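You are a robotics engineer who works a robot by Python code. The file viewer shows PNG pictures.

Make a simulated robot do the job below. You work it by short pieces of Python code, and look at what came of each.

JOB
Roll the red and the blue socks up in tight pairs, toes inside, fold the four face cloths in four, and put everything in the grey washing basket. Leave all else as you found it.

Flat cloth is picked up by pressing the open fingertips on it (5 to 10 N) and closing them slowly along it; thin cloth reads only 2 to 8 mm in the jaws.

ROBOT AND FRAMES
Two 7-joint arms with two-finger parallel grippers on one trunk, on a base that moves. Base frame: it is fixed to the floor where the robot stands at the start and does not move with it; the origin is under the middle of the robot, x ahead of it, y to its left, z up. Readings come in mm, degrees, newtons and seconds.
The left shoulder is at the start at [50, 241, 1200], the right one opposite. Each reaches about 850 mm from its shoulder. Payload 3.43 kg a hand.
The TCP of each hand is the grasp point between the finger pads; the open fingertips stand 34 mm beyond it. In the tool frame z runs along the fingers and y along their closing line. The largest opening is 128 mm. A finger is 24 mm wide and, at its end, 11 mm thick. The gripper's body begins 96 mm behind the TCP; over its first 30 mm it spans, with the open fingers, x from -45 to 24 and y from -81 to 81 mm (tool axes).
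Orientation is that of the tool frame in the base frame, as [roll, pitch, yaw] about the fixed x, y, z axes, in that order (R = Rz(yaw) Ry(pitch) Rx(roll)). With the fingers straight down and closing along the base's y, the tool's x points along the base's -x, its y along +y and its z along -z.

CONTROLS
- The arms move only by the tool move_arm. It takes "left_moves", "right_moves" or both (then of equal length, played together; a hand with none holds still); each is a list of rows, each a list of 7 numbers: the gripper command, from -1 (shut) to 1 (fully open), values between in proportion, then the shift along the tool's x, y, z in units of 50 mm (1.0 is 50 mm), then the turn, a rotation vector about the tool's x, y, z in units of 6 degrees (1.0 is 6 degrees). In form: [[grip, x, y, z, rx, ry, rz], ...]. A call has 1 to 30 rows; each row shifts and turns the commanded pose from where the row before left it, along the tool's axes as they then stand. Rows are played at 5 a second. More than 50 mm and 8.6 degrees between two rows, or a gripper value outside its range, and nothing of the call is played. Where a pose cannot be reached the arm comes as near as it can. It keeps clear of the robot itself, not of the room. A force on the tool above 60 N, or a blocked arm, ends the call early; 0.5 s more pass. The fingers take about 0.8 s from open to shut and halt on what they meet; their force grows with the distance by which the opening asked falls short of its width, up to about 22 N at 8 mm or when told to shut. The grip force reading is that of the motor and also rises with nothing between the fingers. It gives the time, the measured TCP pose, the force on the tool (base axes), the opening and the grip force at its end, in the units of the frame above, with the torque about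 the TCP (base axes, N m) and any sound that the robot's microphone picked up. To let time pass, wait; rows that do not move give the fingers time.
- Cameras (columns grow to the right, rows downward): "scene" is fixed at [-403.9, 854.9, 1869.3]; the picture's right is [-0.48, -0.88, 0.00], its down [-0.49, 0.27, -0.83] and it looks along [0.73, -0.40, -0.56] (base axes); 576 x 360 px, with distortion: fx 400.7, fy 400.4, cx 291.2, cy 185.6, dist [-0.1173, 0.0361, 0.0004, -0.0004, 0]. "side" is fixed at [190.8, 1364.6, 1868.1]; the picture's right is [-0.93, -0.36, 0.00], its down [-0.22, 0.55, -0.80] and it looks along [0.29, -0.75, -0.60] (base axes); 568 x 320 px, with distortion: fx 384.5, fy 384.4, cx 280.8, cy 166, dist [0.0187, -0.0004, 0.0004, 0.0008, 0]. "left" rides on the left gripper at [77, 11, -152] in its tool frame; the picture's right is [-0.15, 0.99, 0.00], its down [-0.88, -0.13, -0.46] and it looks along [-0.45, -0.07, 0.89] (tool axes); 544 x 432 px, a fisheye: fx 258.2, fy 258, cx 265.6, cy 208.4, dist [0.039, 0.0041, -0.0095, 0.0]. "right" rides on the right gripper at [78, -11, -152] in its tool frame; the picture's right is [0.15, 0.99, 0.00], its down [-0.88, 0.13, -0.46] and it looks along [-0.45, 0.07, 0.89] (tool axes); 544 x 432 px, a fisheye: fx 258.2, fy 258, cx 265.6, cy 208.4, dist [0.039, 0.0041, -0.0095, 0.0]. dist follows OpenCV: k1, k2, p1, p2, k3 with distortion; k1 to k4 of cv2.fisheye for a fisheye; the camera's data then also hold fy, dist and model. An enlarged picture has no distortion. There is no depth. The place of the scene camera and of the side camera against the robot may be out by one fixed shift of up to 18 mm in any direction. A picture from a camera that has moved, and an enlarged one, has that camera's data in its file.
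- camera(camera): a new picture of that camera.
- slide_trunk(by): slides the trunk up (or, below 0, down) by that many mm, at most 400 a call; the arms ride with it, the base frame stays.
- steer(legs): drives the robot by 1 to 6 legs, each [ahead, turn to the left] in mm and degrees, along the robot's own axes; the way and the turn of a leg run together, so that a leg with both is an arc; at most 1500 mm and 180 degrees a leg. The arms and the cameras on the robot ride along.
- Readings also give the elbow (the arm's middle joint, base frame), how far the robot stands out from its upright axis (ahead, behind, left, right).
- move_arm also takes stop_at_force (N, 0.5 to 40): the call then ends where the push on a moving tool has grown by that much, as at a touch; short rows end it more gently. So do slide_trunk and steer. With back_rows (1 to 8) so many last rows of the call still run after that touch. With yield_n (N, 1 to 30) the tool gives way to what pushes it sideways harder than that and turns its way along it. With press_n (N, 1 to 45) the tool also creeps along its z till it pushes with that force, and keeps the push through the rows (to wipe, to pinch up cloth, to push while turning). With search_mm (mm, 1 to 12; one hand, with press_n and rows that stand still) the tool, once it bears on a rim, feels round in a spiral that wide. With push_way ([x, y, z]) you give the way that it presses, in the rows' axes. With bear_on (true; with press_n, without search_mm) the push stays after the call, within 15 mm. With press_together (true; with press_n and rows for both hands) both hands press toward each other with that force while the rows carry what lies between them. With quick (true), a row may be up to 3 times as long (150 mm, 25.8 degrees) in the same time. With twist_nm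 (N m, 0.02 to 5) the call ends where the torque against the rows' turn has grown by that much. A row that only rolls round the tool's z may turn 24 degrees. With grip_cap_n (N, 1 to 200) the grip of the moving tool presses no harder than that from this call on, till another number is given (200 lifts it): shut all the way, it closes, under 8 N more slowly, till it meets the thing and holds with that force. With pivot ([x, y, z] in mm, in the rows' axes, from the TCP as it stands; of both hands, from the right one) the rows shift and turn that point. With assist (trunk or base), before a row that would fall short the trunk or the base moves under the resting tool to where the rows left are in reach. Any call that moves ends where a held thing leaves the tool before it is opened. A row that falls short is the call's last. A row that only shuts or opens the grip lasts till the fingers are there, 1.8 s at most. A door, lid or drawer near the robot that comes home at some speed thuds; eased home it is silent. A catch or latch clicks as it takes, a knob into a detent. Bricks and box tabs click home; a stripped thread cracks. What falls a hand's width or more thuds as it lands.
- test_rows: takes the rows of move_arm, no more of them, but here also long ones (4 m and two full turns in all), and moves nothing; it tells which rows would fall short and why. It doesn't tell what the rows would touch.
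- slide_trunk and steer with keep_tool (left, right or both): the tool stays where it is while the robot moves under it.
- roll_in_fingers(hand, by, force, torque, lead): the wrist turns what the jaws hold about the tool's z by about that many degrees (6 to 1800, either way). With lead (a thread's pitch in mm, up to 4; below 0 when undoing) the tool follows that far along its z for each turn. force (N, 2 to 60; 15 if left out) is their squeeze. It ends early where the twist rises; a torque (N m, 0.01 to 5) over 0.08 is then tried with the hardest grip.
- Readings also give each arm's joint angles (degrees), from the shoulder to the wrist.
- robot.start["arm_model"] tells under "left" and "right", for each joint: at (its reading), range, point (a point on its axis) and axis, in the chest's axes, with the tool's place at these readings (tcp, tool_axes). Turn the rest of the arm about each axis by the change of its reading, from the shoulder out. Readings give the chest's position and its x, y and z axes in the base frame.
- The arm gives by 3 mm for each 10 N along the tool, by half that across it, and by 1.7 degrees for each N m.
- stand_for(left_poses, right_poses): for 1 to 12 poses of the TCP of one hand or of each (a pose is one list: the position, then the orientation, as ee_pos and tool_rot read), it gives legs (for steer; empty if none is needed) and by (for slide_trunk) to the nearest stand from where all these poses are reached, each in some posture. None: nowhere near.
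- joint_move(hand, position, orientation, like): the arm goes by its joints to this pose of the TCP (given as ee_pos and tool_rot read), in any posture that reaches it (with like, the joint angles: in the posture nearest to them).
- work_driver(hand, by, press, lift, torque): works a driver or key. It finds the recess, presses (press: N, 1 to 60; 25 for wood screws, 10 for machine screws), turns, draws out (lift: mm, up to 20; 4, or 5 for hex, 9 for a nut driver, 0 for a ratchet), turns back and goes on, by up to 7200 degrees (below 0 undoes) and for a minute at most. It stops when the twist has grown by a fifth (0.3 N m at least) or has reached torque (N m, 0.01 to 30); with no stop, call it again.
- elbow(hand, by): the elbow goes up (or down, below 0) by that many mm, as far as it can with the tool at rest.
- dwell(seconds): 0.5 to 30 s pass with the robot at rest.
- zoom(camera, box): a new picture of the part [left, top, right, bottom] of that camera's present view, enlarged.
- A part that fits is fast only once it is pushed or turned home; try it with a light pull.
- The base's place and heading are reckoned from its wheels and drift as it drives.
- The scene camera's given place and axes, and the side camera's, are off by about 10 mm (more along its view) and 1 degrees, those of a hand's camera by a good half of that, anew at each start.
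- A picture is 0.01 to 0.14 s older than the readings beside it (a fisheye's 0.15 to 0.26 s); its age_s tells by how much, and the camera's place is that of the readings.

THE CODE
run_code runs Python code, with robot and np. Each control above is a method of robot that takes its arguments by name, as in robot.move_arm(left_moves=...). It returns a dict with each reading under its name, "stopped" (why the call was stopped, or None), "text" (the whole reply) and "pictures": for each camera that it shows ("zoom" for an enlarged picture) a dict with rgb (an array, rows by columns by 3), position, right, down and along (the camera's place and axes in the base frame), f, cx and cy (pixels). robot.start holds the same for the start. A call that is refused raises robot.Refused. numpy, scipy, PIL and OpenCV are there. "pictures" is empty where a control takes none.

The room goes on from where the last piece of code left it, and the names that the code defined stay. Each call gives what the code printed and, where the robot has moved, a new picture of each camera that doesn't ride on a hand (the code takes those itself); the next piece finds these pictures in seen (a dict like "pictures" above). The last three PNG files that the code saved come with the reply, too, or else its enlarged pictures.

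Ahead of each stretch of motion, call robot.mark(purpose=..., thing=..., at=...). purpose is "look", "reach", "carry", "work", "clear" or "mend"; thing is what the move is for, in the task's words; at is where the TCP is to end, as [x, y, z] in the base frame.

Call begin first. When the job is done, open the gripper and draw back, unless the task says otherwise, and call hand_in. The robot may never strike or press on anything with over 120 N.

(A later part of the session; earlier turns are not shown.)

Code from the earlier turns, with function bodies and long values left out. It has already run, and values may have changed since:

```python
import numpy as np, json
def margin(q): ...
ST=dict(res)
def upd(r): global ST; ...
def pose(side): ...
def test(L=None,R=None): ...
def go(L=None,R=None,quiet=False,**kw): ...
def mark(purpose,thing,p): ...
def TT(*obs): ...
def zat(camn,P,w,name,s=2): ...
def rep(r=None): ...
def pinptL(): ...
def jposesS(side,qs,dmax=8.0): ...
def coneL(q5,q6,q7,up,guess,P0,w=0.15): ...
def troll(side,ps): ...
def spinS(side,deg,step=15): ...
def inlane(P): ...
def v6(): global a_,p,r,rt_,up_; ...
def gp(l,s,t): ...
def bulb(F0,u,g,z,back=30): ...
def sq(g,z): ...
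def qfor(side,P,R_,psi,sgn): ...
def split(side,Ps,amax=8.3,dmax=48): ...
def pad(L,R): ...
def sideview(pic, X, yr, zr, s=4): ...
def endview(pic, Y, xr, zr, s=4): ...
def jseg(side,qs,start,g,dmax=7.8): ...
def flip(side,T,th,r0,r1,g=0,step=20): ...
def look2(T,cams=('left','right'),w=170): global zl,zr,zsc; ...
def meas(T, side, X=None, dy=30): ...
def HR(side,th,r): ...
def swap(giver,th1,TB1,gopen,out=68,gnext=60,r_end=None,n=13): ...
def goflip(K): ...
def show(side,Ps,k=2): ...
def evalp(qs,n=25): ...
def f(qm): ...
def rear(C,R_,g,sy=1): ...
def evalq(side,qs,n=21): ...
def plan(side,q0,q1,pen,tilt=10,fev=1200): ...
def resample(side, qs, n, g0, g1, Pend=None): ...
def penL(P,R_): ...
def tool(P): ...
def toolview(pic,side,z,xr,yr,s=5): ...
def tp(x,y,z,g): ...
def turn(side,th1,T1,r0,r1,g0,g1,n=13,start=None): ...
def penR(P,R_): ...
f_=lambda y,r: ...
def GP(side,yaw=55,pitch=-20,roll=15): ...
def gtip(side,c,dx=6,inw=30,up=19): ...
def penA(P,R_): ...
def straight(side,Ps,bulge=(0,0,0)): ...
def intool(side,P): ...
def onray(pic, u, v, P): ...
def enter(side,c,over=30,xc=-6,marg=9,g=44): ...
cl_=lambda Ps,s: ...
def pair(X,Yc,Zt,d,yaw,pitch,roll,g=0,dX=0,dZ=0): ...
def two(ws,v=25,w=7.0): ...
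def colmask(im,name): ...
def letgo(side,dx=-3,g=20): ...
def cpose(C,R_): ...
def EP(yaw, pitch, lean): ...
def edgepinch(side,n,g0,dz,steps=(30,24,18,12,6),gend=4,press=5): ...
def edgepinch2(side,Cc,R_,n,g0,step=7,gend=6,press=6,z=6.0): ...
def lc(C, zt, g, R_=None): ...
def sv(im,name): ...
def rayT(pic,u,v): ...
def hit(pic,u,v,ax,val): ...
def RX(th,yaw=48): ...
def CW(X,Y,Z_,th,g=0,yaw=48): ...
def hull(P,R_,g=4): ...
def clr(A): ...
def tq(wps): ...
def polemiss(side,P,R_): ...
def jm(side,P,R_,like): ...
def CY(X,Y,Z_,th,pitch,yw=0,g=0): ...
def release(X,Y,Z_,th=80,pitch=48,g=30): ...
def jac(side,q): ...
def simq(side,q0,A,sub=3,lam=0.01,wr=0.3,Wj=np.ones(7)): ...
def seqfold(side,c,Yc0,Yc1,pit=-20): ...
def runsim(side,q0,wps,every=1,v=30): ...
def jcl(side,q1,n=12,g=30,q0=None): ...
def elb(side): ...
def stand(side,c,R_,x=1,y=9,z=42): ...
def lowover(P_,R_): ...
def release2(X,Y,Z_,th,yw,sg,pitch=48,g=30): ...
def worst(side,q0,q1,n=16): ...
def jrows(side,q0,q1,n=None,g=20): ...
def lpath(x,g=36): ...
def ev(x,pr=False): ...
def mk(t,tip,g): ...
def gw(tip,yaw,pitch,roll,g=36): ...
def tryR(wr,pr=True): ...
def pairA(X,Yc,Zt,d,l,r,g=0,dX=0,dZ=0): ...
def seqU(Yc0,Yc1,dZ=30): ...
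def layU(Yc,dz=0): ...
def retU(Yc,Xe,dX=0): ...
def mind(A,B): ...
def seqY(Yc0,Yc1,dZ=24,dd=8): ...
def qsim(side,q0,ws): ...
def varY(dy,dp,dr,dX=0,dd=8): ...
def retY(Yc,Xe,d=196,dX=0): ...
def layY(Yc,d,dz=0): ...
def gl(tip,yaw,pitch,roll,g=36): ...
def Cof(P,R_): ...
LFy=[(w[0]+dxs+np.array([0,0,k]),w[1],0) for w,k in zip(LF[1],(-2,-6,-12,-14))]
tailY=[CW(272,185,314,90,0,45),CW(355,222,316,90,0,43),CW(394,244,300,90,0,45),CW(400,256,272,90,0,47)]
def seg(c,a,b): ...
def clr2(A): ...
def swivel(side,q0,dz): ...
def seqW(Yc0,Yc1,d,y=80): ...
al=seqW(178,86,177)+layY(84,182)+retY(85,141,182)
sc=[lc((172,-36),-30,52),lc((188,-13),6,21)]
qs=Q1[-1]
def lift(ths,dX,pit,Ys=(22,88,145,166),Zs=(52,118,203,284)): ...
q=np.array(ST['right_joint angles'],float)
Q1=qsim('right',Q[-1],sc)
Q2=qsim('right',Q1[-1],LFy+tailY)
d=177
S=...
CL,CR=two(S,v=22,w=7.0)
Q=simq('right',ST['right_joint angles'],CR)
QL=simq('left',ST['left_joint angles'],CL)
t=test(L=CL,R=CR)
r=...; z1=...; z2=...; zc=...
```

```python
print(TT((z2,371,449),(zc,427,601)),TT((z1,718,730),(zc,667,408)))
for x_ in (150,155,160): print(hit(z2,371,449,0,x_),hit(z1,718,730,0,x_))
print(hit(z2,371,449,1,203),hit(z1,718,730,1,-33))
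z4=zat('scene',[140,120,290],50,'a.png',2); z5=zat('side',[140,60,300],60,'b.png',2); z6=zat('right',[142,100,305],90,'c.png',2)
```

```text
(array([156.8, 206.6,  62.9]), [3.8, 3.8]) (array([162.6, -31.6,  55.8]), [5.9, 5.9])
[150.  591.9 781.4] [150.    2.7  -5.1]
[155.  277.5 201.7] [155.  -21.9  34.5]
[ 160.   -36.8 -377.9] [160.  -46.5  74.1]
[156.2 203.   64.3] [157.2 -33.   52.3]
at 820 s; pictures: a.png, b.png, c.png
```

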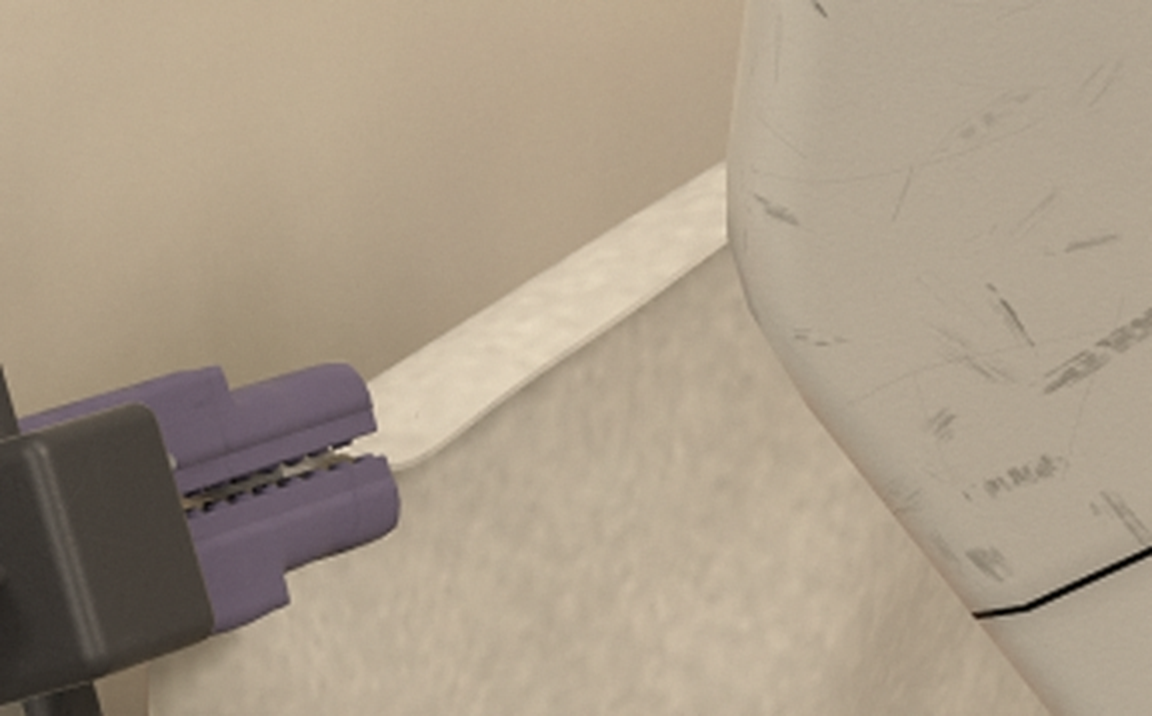

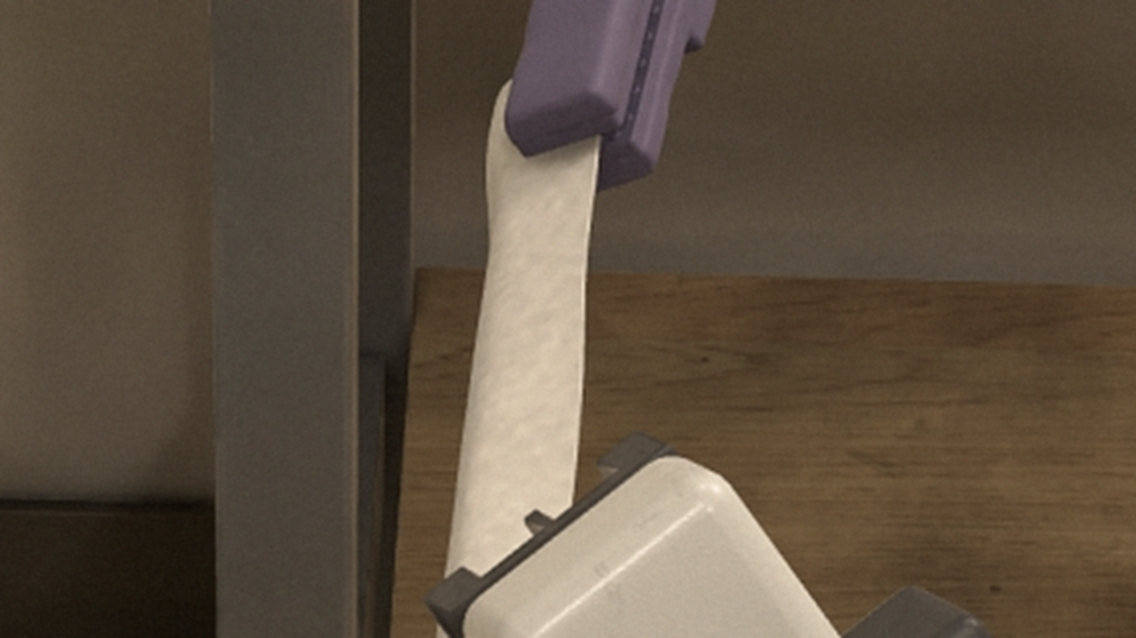

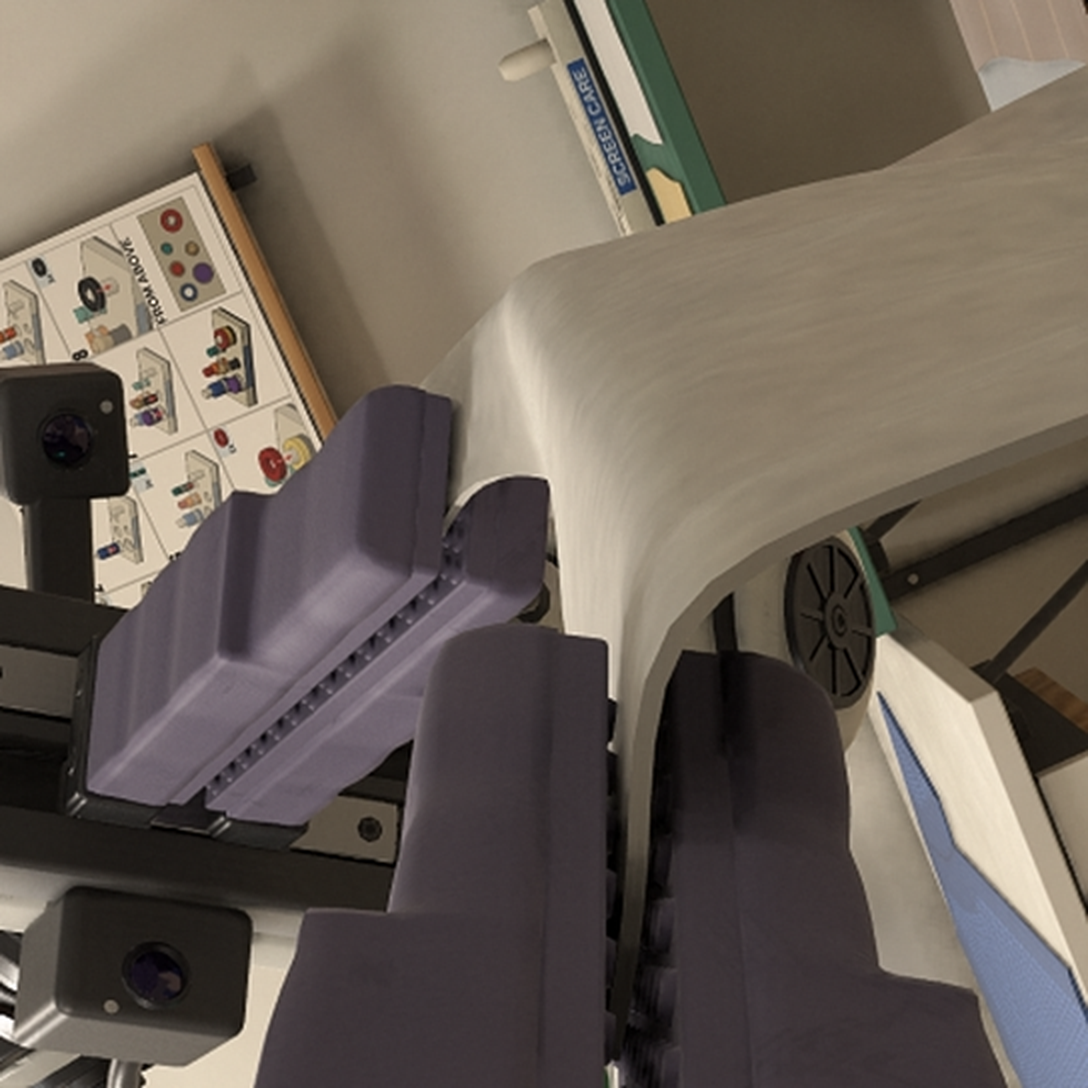

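```python
Yc=88; d=182
L_=[pairA(131,Yc-1,285,d,(72,27,120),(83,11,120),dZ=-3),pairA(125,Yc,259,d,(72,28,120),(83,12,120),dZ=-5),pairA(166,Yc,221,d,(72,29,118),(81,17,118),dZ=-5),pairA(227,Yc,169,d,(71,31,114),(77,25,114),dZ=-4),pairA(284,Yc,120,d,(70,33,110),(73,32,110),dZ=-3)]
AL,AR=two(L_,v=19); Q=simq('right',ST['right_joint angles'],AR); print(Q[:,1].max(),min(map(margin,Q)),Q[-1].round()); t=test(L=AL,R=AR)
if 'every row' in t and Q[:,1].max()<86:
    mark('work','white face cloth',AR[-1][0]); r=go(L=AL,R=AR)
    z1=zat('right',[135,60,5],220,'a.png',2); z2=zat('left',[135,130,5],220,'b.png',2); zs=zat('side',[200,91,30],140,'c.png',2)
```

```text
81.7963478043727 28.452881532285474 [ 63.  53. -59.  49. -49.  80.  21.]
test 15 rows: every row is in reach
L p [273.9 205.8 136.9] z [ 0.28 -0.79 -0.55] x [ 0.82  0.5  -0.29] F [-2.3 -0.8  2.6] gap 2.0 gf 21.6 q [  58.   13.  -60.   75. -103.   47.   83.]
R p [275.6 -29.9 139.4] z [ 0.24  0.81 -0.53] x [ 0.85 -0.44 -0.29] F [ 3.5 -0.4 -1.8] gap 2.4 gf 1.8 q [ 62.  53. -58.  49. -50.  80.  21.]
t 823.2 stopped None chestz 1131.4 {}
at 823 s; pictures: scene, side, a.png, b.png, c.png
```

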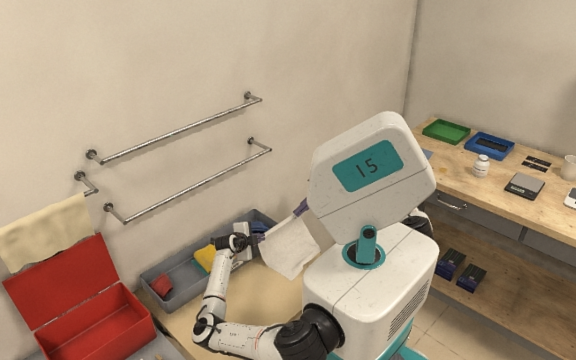

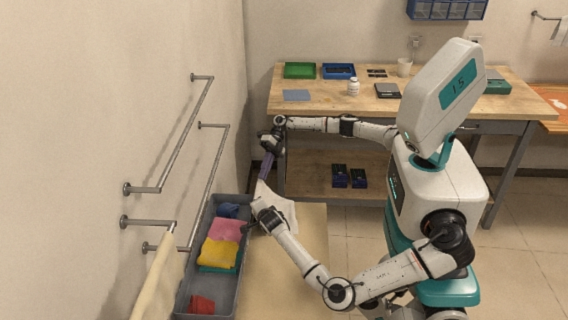

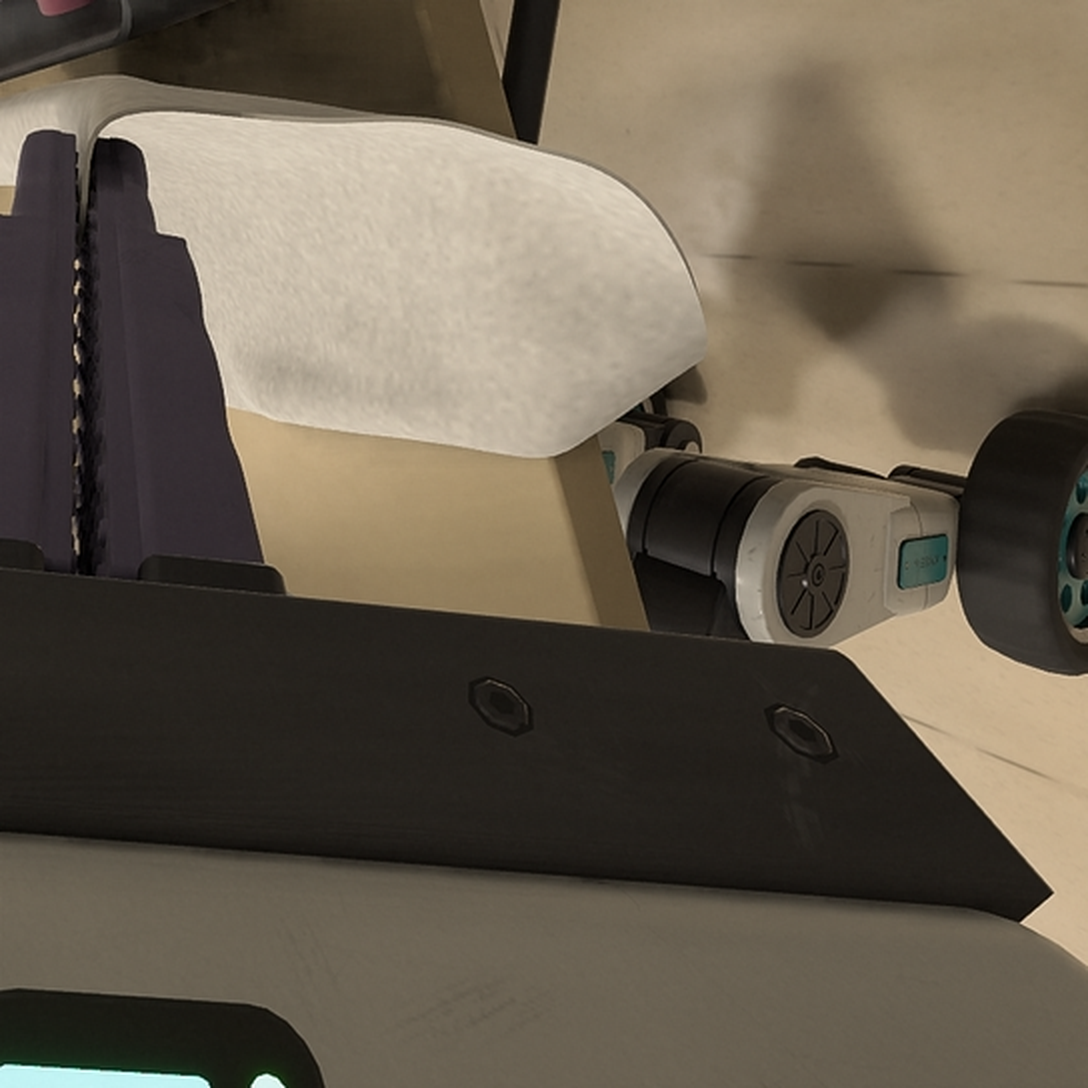

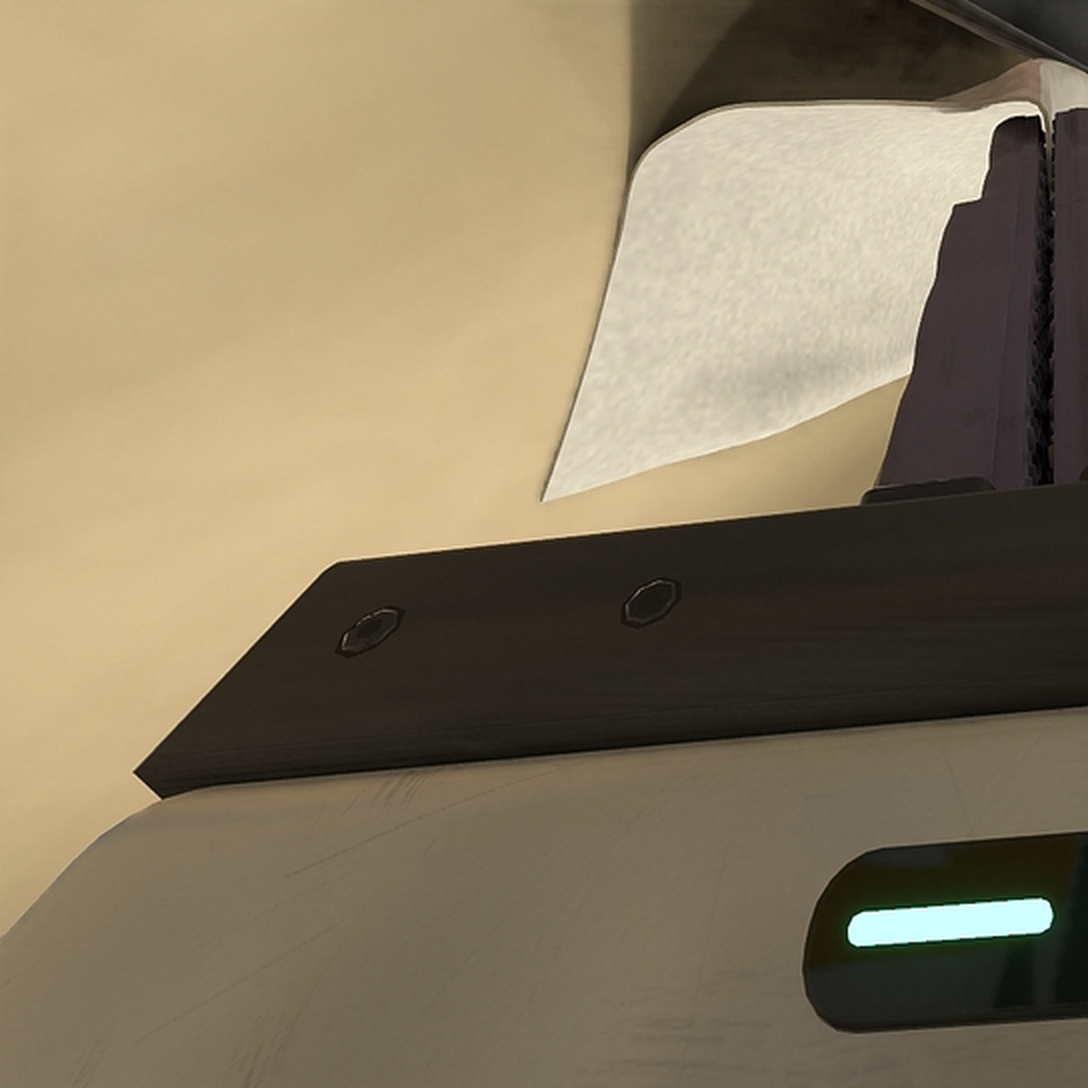

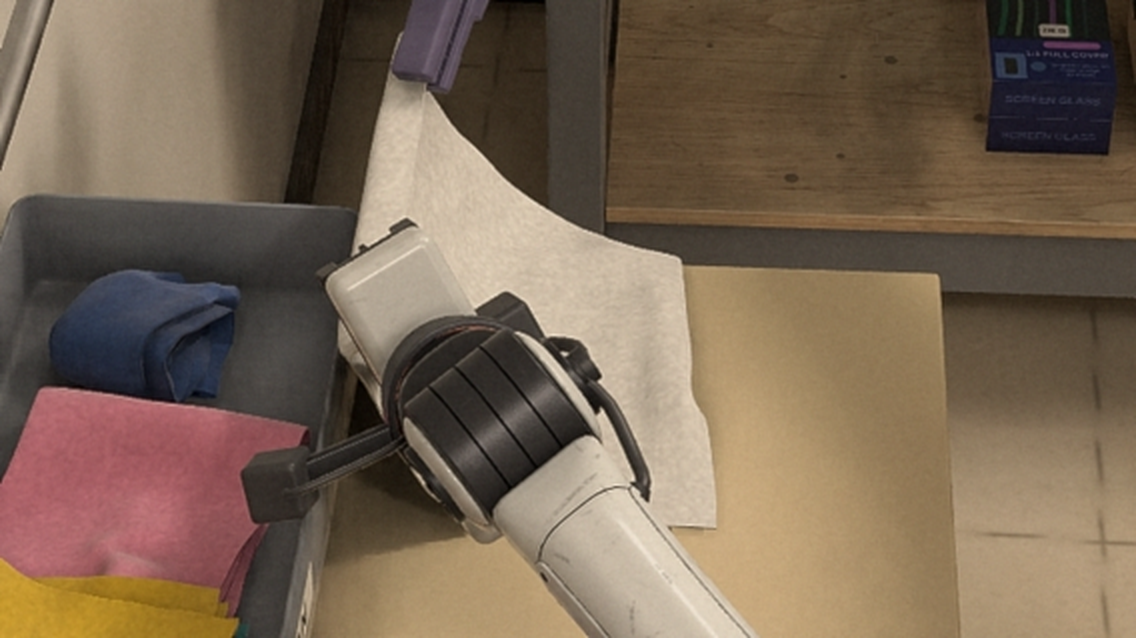

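```python
print(hit(z2,541,501,2,5),hit(z2,780,432,2,5),hit(z2,908,377,2,5),hit(z2,632,180,2,5))
print(hit(z1,545,457,2,5),hit(z1,400,440,2,5),hit(z1,230,408,2,5))
for y_ in(-15,-25,-35): print(y_,hit(z1,704,355,1,y_),hit(z1,690,270,1,y_),hit(z1,600,168,1,y_),hit(z1,440,120,1,y_))
print(hit(zs,716,528,2,5),hit(zs,692,400,2,5),hit(zs,683,268,2,5))
z3=zat('right',[160,-25,-15],80,'a.png',2); zc=zat('scene',[170,60,10],90,'b.png',2)
```

```text
[123.8 187.8   5. ] [127.7  88.    5. ] [142.4   6.5   5. ] [230.  193.3   5. ]
[146.9   1.8   5. ] [136.4  63.9   5. ] [124.3 177.1   5. ]
-15 [154.8 -15.  -53.9] [182.9 -15.  -56.7] [228.2 -15.  -27.8] [262.9 -15.   26.8]
-25 [164.4 -25.  -38.2] [190.8 -25.  -40.8] [233.3 -25.  -13.6] [265.9 -25.   37.7]
-35 [174.1 -35.  -22.4] [198.7 -35.  -24.9] [238.5 -35.    0.6] [268.9 -35.   48.5]
[122.6 202.1   5. ] [137.1 115.8   5. ] [145.1  17.6   5. ]
at 823 s; pictures: a.png, b.png
```

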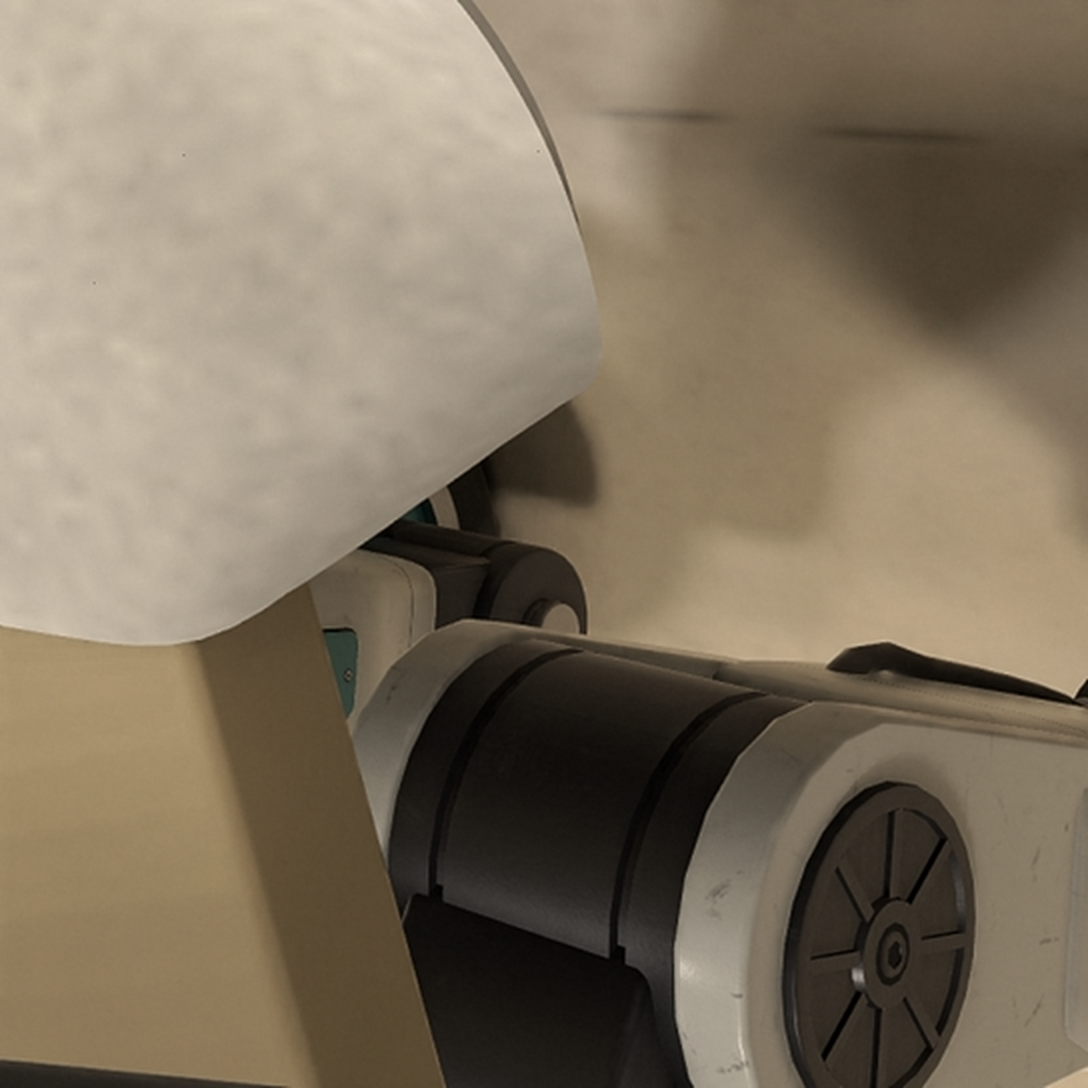

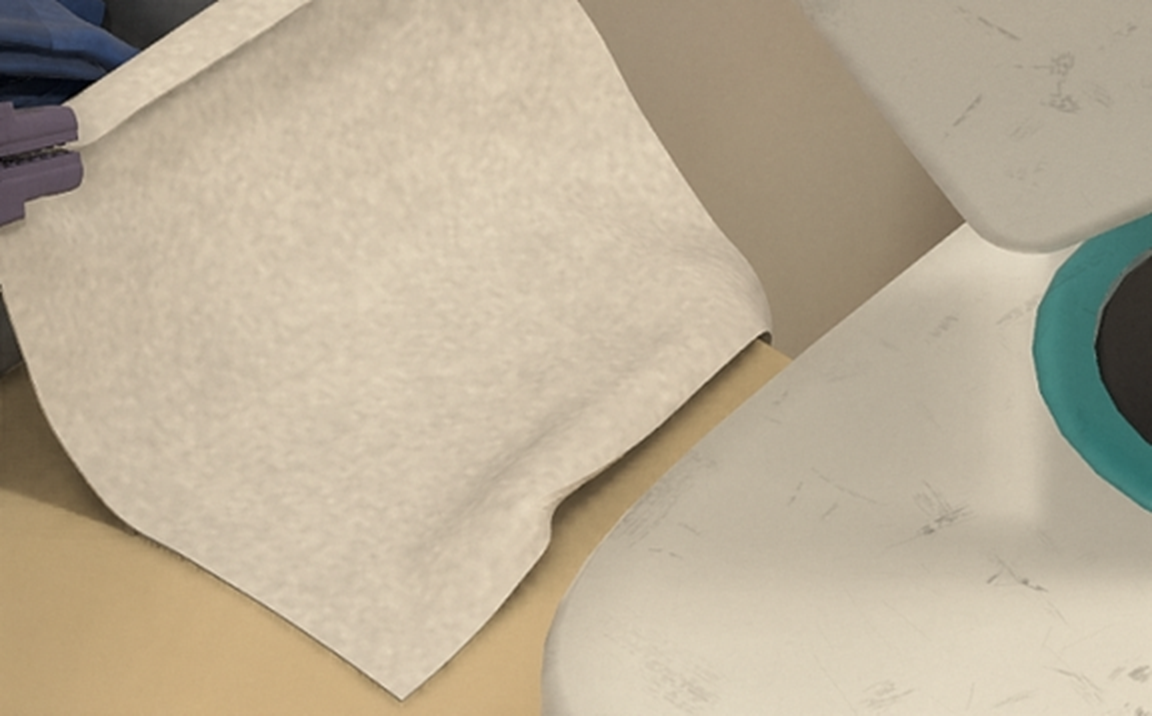

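```python
Yc=92; d=183
up=[pairA(227,88,171,d,(71,31,114),(78,25,114),dZ=-4),pairA(166,89,225,d,(72,29,118),(83,16,118),dZ=-6),pairA(122,Yc,266,d,(72,28,120),(86,10,120),dZ=-8),pairA(104,Yc,288,d,(72,27,120),(87,9,120),dZ=-8)]
dn=[pairA(122,Yc,268,d,(72,27,120),(86,10,120),dZ=-8),pairA(150,Yc,250,d,(72,28,120),(84,13,120),dZ=-8),pairA(190,Yc,218,d,(72,29,118),(81,18,118),dZ=-6),pairA(240,Yc,170,d,(71,31,114),(77,25,114),dZ=-4),pairA(286,Yc,122,d,(70,33,110),(73,32,110),dZ=-3)]
AL,AR=two(up,v=20); Q=simq('right',ST['right_joint angles'],AR); QL=simq('left',ST['left_joint angles'],AL); print(len(AL),Q[:,1].max(),min(map(margin,Q)),Q[-1].round(),min(map(margin,QL)))
al=up+dn+retY(90,150,183); test(L=[a for a,b in al],R=[b for a,b in al])
Q=qsim('right',ST['right_joint angles'],[b for a,b in al]); Q1=qsim('right',Q[-1],sc); Q2=qsim('right',Q1[-1],LFy+tailY); print(Q[:,1].max(),Q[-1].round(),Q2[:,1].max(),min(map(margin,Q2)))
```

```text
14 82.67589097863437 25.382500741387915 [ 47.  83. -49.  81. -14.  90.  28.] 21.04884892218442
test 13 rows: every row is in reach
82.04790273385427 [ 39.  70. -56.  77. -48.  68.  -6.] 82.6538571089908 14.89511488859526
at 823 s; pictures: scene, side
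```

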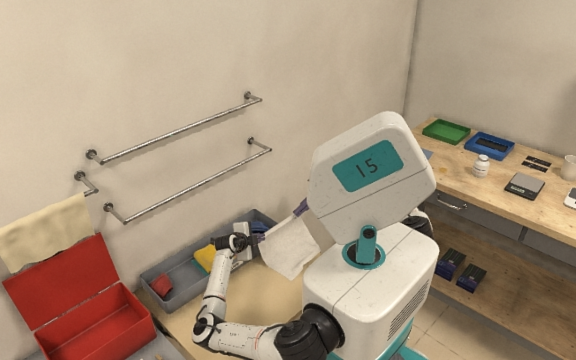

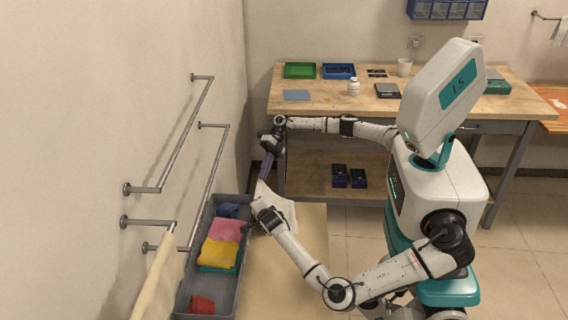

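```python
up=[pairA(232,88,172,d,(71,31,114),(78,25,114),dZ=-4),pairA(182,89,230,d,(72,29,118),(82,17,118),dZ=-6),pairA(148,91,278,d,(72,28,120),(85,11,120),dZ=-8),pairA(122,Yc,294,d,(72,27,120),(86,9,120),dZ=-8),pairA(104,Yc,290,d,(72,27,120),(87,9,120),dZ=-8)]
AL,AR=two(up,v=19); Q=simq('right',ST['right_joint angles'],AR); t=test(L=AL,R=AR); print(Q[:,1].max())
if 'every row' in t and Q[:,1].max()<85:
    mark('mend','white face cloth',AR[-1][0]); r=go(L=AL,R=AR)
    zc=zat('scene',[118,91,70],110,'a.png',2); z1=zat('right',[118,60,40],130,'b.png',2); z2=zat('left',[118,120,40],130,'c.png',2)
```

```text
test 15 rows: every row is in reach
82.75918945725898
L p [ 94.4 212.1 301.2] z [ 0.28 -0.84 -0.46] x [ 0.75  0.49 -0.44] F [-2.5  0.2  1.9] gap 2.0 gf 21.7 q [  61.   23.  -54.  123. -118.   63.  135.]
R p [103.5 -33.2 301.1] z [ 0.05  0.99 -0.16] x [ 0.86 -0.13 -0.5 ] F [ 4.2 -0.4 -3.3] gap 2.4 gf 2.1 q [ 50.  83. -51.  81. -13.  90.  28.]
t 826.7 stopped None chestz 1131.6 {}
at 828 s; pictures: scene, side, a.png, b.png, c.png
```

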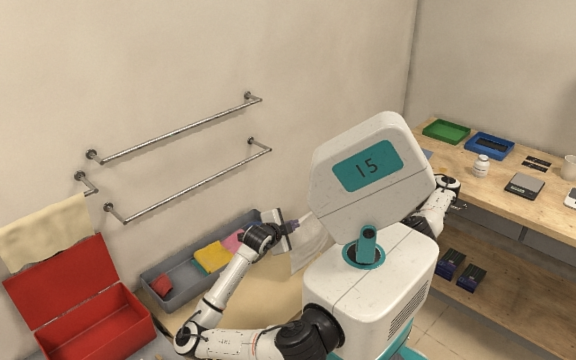

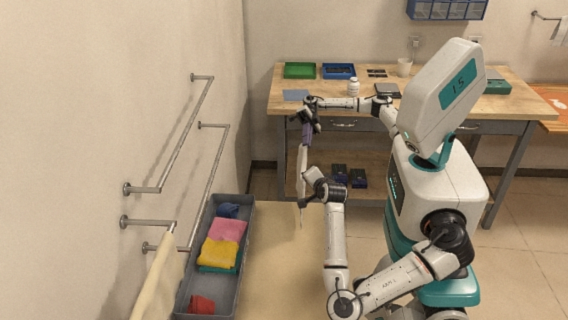

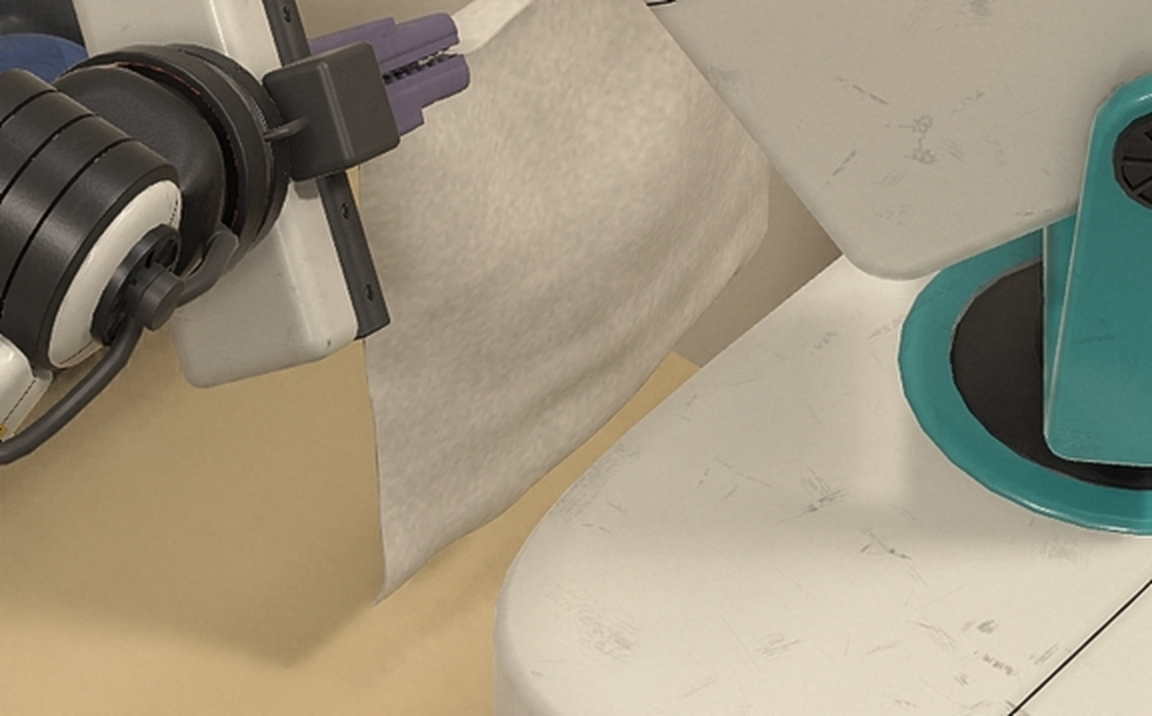

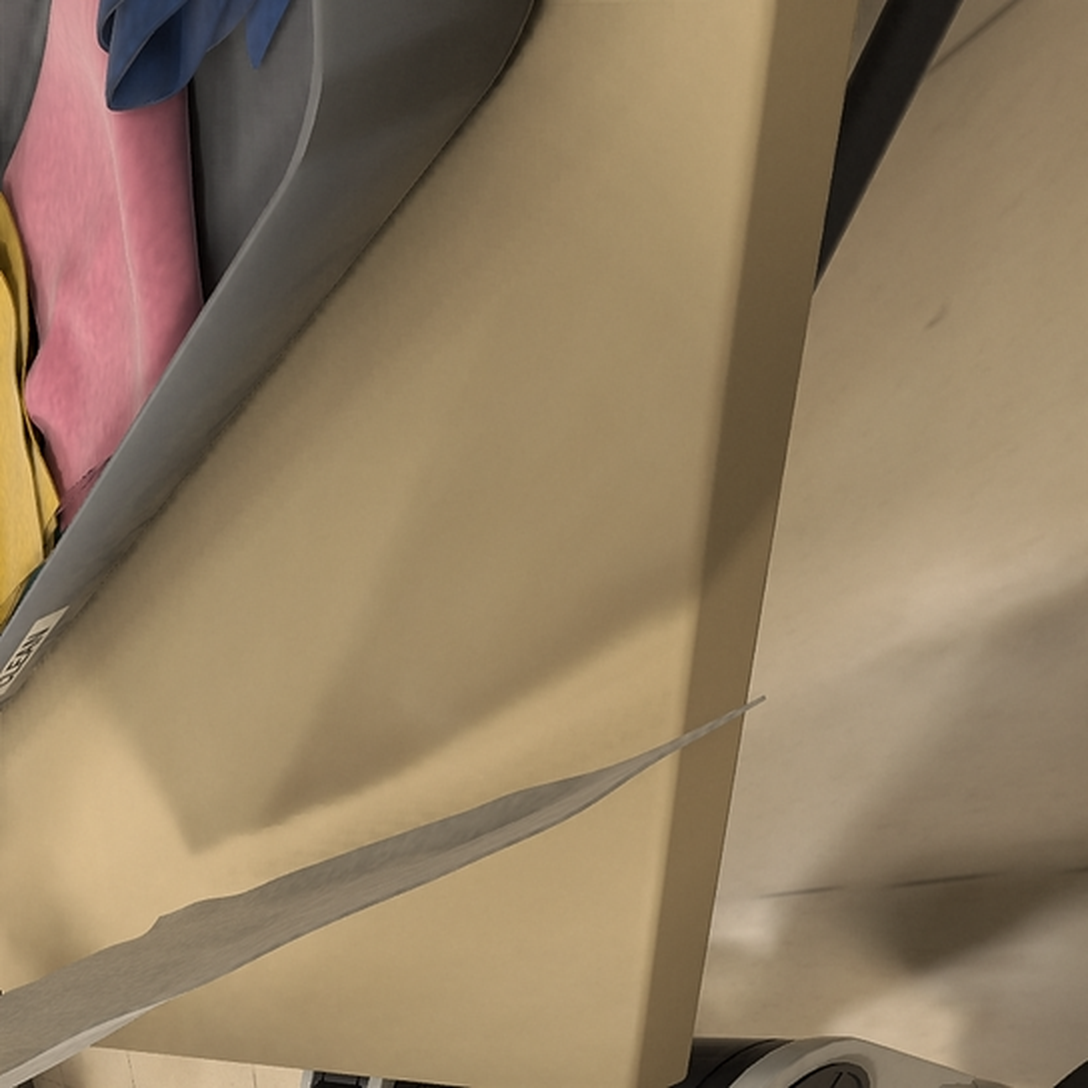

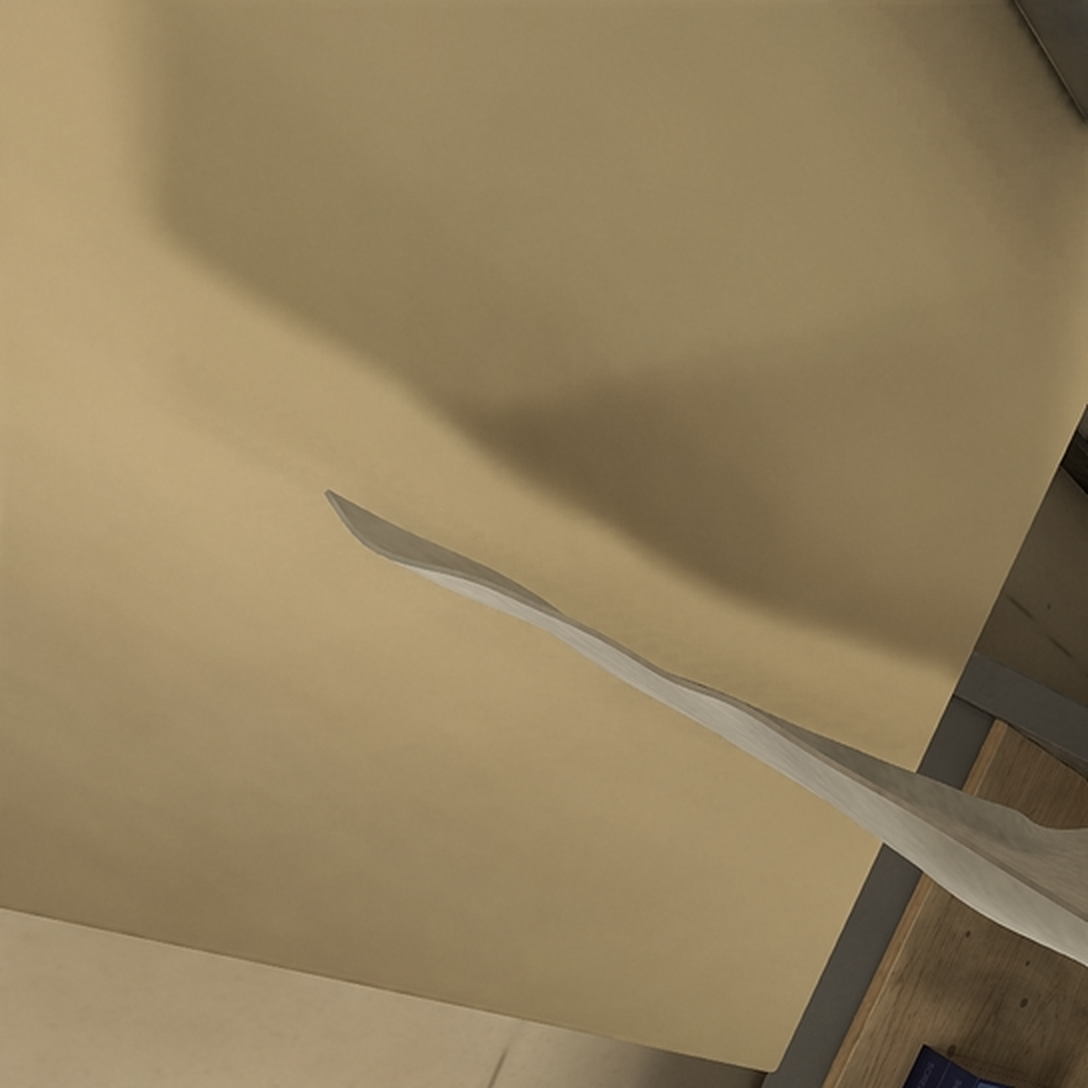

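```python
print(TT((z2,328,491),(zc,374,604)),TT((z1,765,698),(zc,762,240)),TT((z2,328,491),(z1,160,917)))
zs=zat('side',[118,120,50],60,'a.png',2)
print(hit(z1,765,698,1,-30),hit(z1,765,698,1,-40),hit(z2,328,491,1,200),hit(z2,328,491,1,210))
for u,v in ((374,604),(440,550),(500,515),(580,455),(650,380),(762,240)): print(hit(zc,u,v,0,122))
```

```text
(array([114.4, 198.9,  34.8]), [3.1, 3.1]) (array([136.4, -35.7,  35.6]), [3.3, 3.3]) (array([119.3, 201.7,  44.7]), [5.3, 5.3])
[138.5 -30.   29. ] [140.5 -40.   46.2] [114.  200.   42.9] [114.  210.   60.4]
[122.  194.2  22.2]
[122.  159.6  23. ]
[122.  127.4  16.4]
[122.   82.9  14.4]
[122.   43.   24.6]
[122.  -22.3  52.2]
at 829 s; pictures: a.png
```

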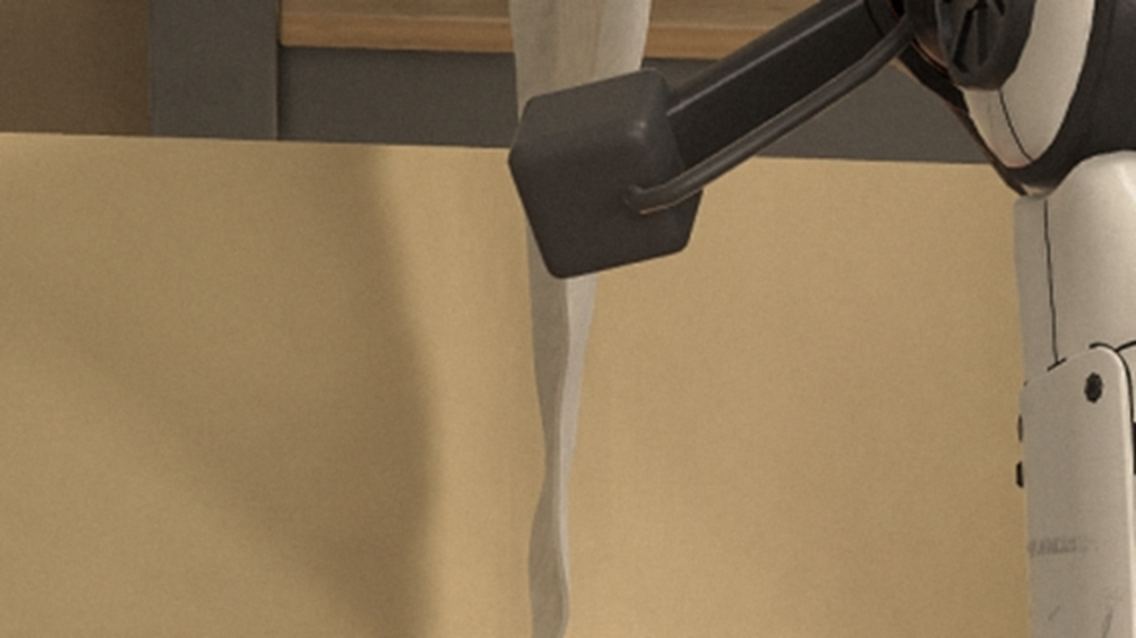

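```python
Yc=91
dn=[pairA(112,Yc,273,d,(72,27,120),(86,9,120),dZ=-6,dX=6),pairA(135,Yc,266,d,(72,27,120),(85,11,120),dZ=-5,dX=8),pairA(160,Yc,259,d,(72,28,120),(83,13,120),dZ=-5,dX=8),pairA(186,Yc,243,d,(72,29,119),(81,16,119),dZ=-5,dX=6),
    pairA(217,Yc,211,d,(72,30,117),(79,20,117),dZ=-4,dX=4),pairA(256,Yc-1,163,d,(71,31,114),(76,26,114),dZ=-4,dX=2),pairA(287,Yc-2,121,d,(70,33,110),(73,32,110),dZ=-3)]
AL,AR=two(dn,v=15); Q=simq('right',ST['right_joint angles'],AR); t=test(L=AL,R=AR); print(Q[:,1].max())
if 'every row' in t and Q[:,1].max()<86:
    mark('work','white face cloth',AR[-1][0]); r=go(L=AL,R=AR)
    z1=zat('right',[145,60,5],220,'a.png',2); z2=zat('left',[145,130,5],220,'b.png',2); zc=zat('scene',[180,80,10],90,'c.png',2)
```

```text
test 18 rows: every row is in reach
82.83659218381555
L p [277.4 206.9 138.4] z [ 0.29 -0.79 -0.54] x [ 0.82  0.5  -0.29] F [-3.5  0.1  1.5] gap 2.0 gf 22.5 q [  58.   13.  -60.   74. -103.   47.   83.]
R p [277.7 -29.7 139.8] z [ 0.25  0.81 -0.53] x [ 0.85 -0.45 -0.29] F [ 3.1 -0.5 -2.9] gap 2.4 gf 2.3 q [ 63.  53. -59.  48. -50.  80.  21.]
t 833.2 stopped None chestz 1131.5 {}
at 833 s; pictures: scene, side, a.png, b.png, c.png
```

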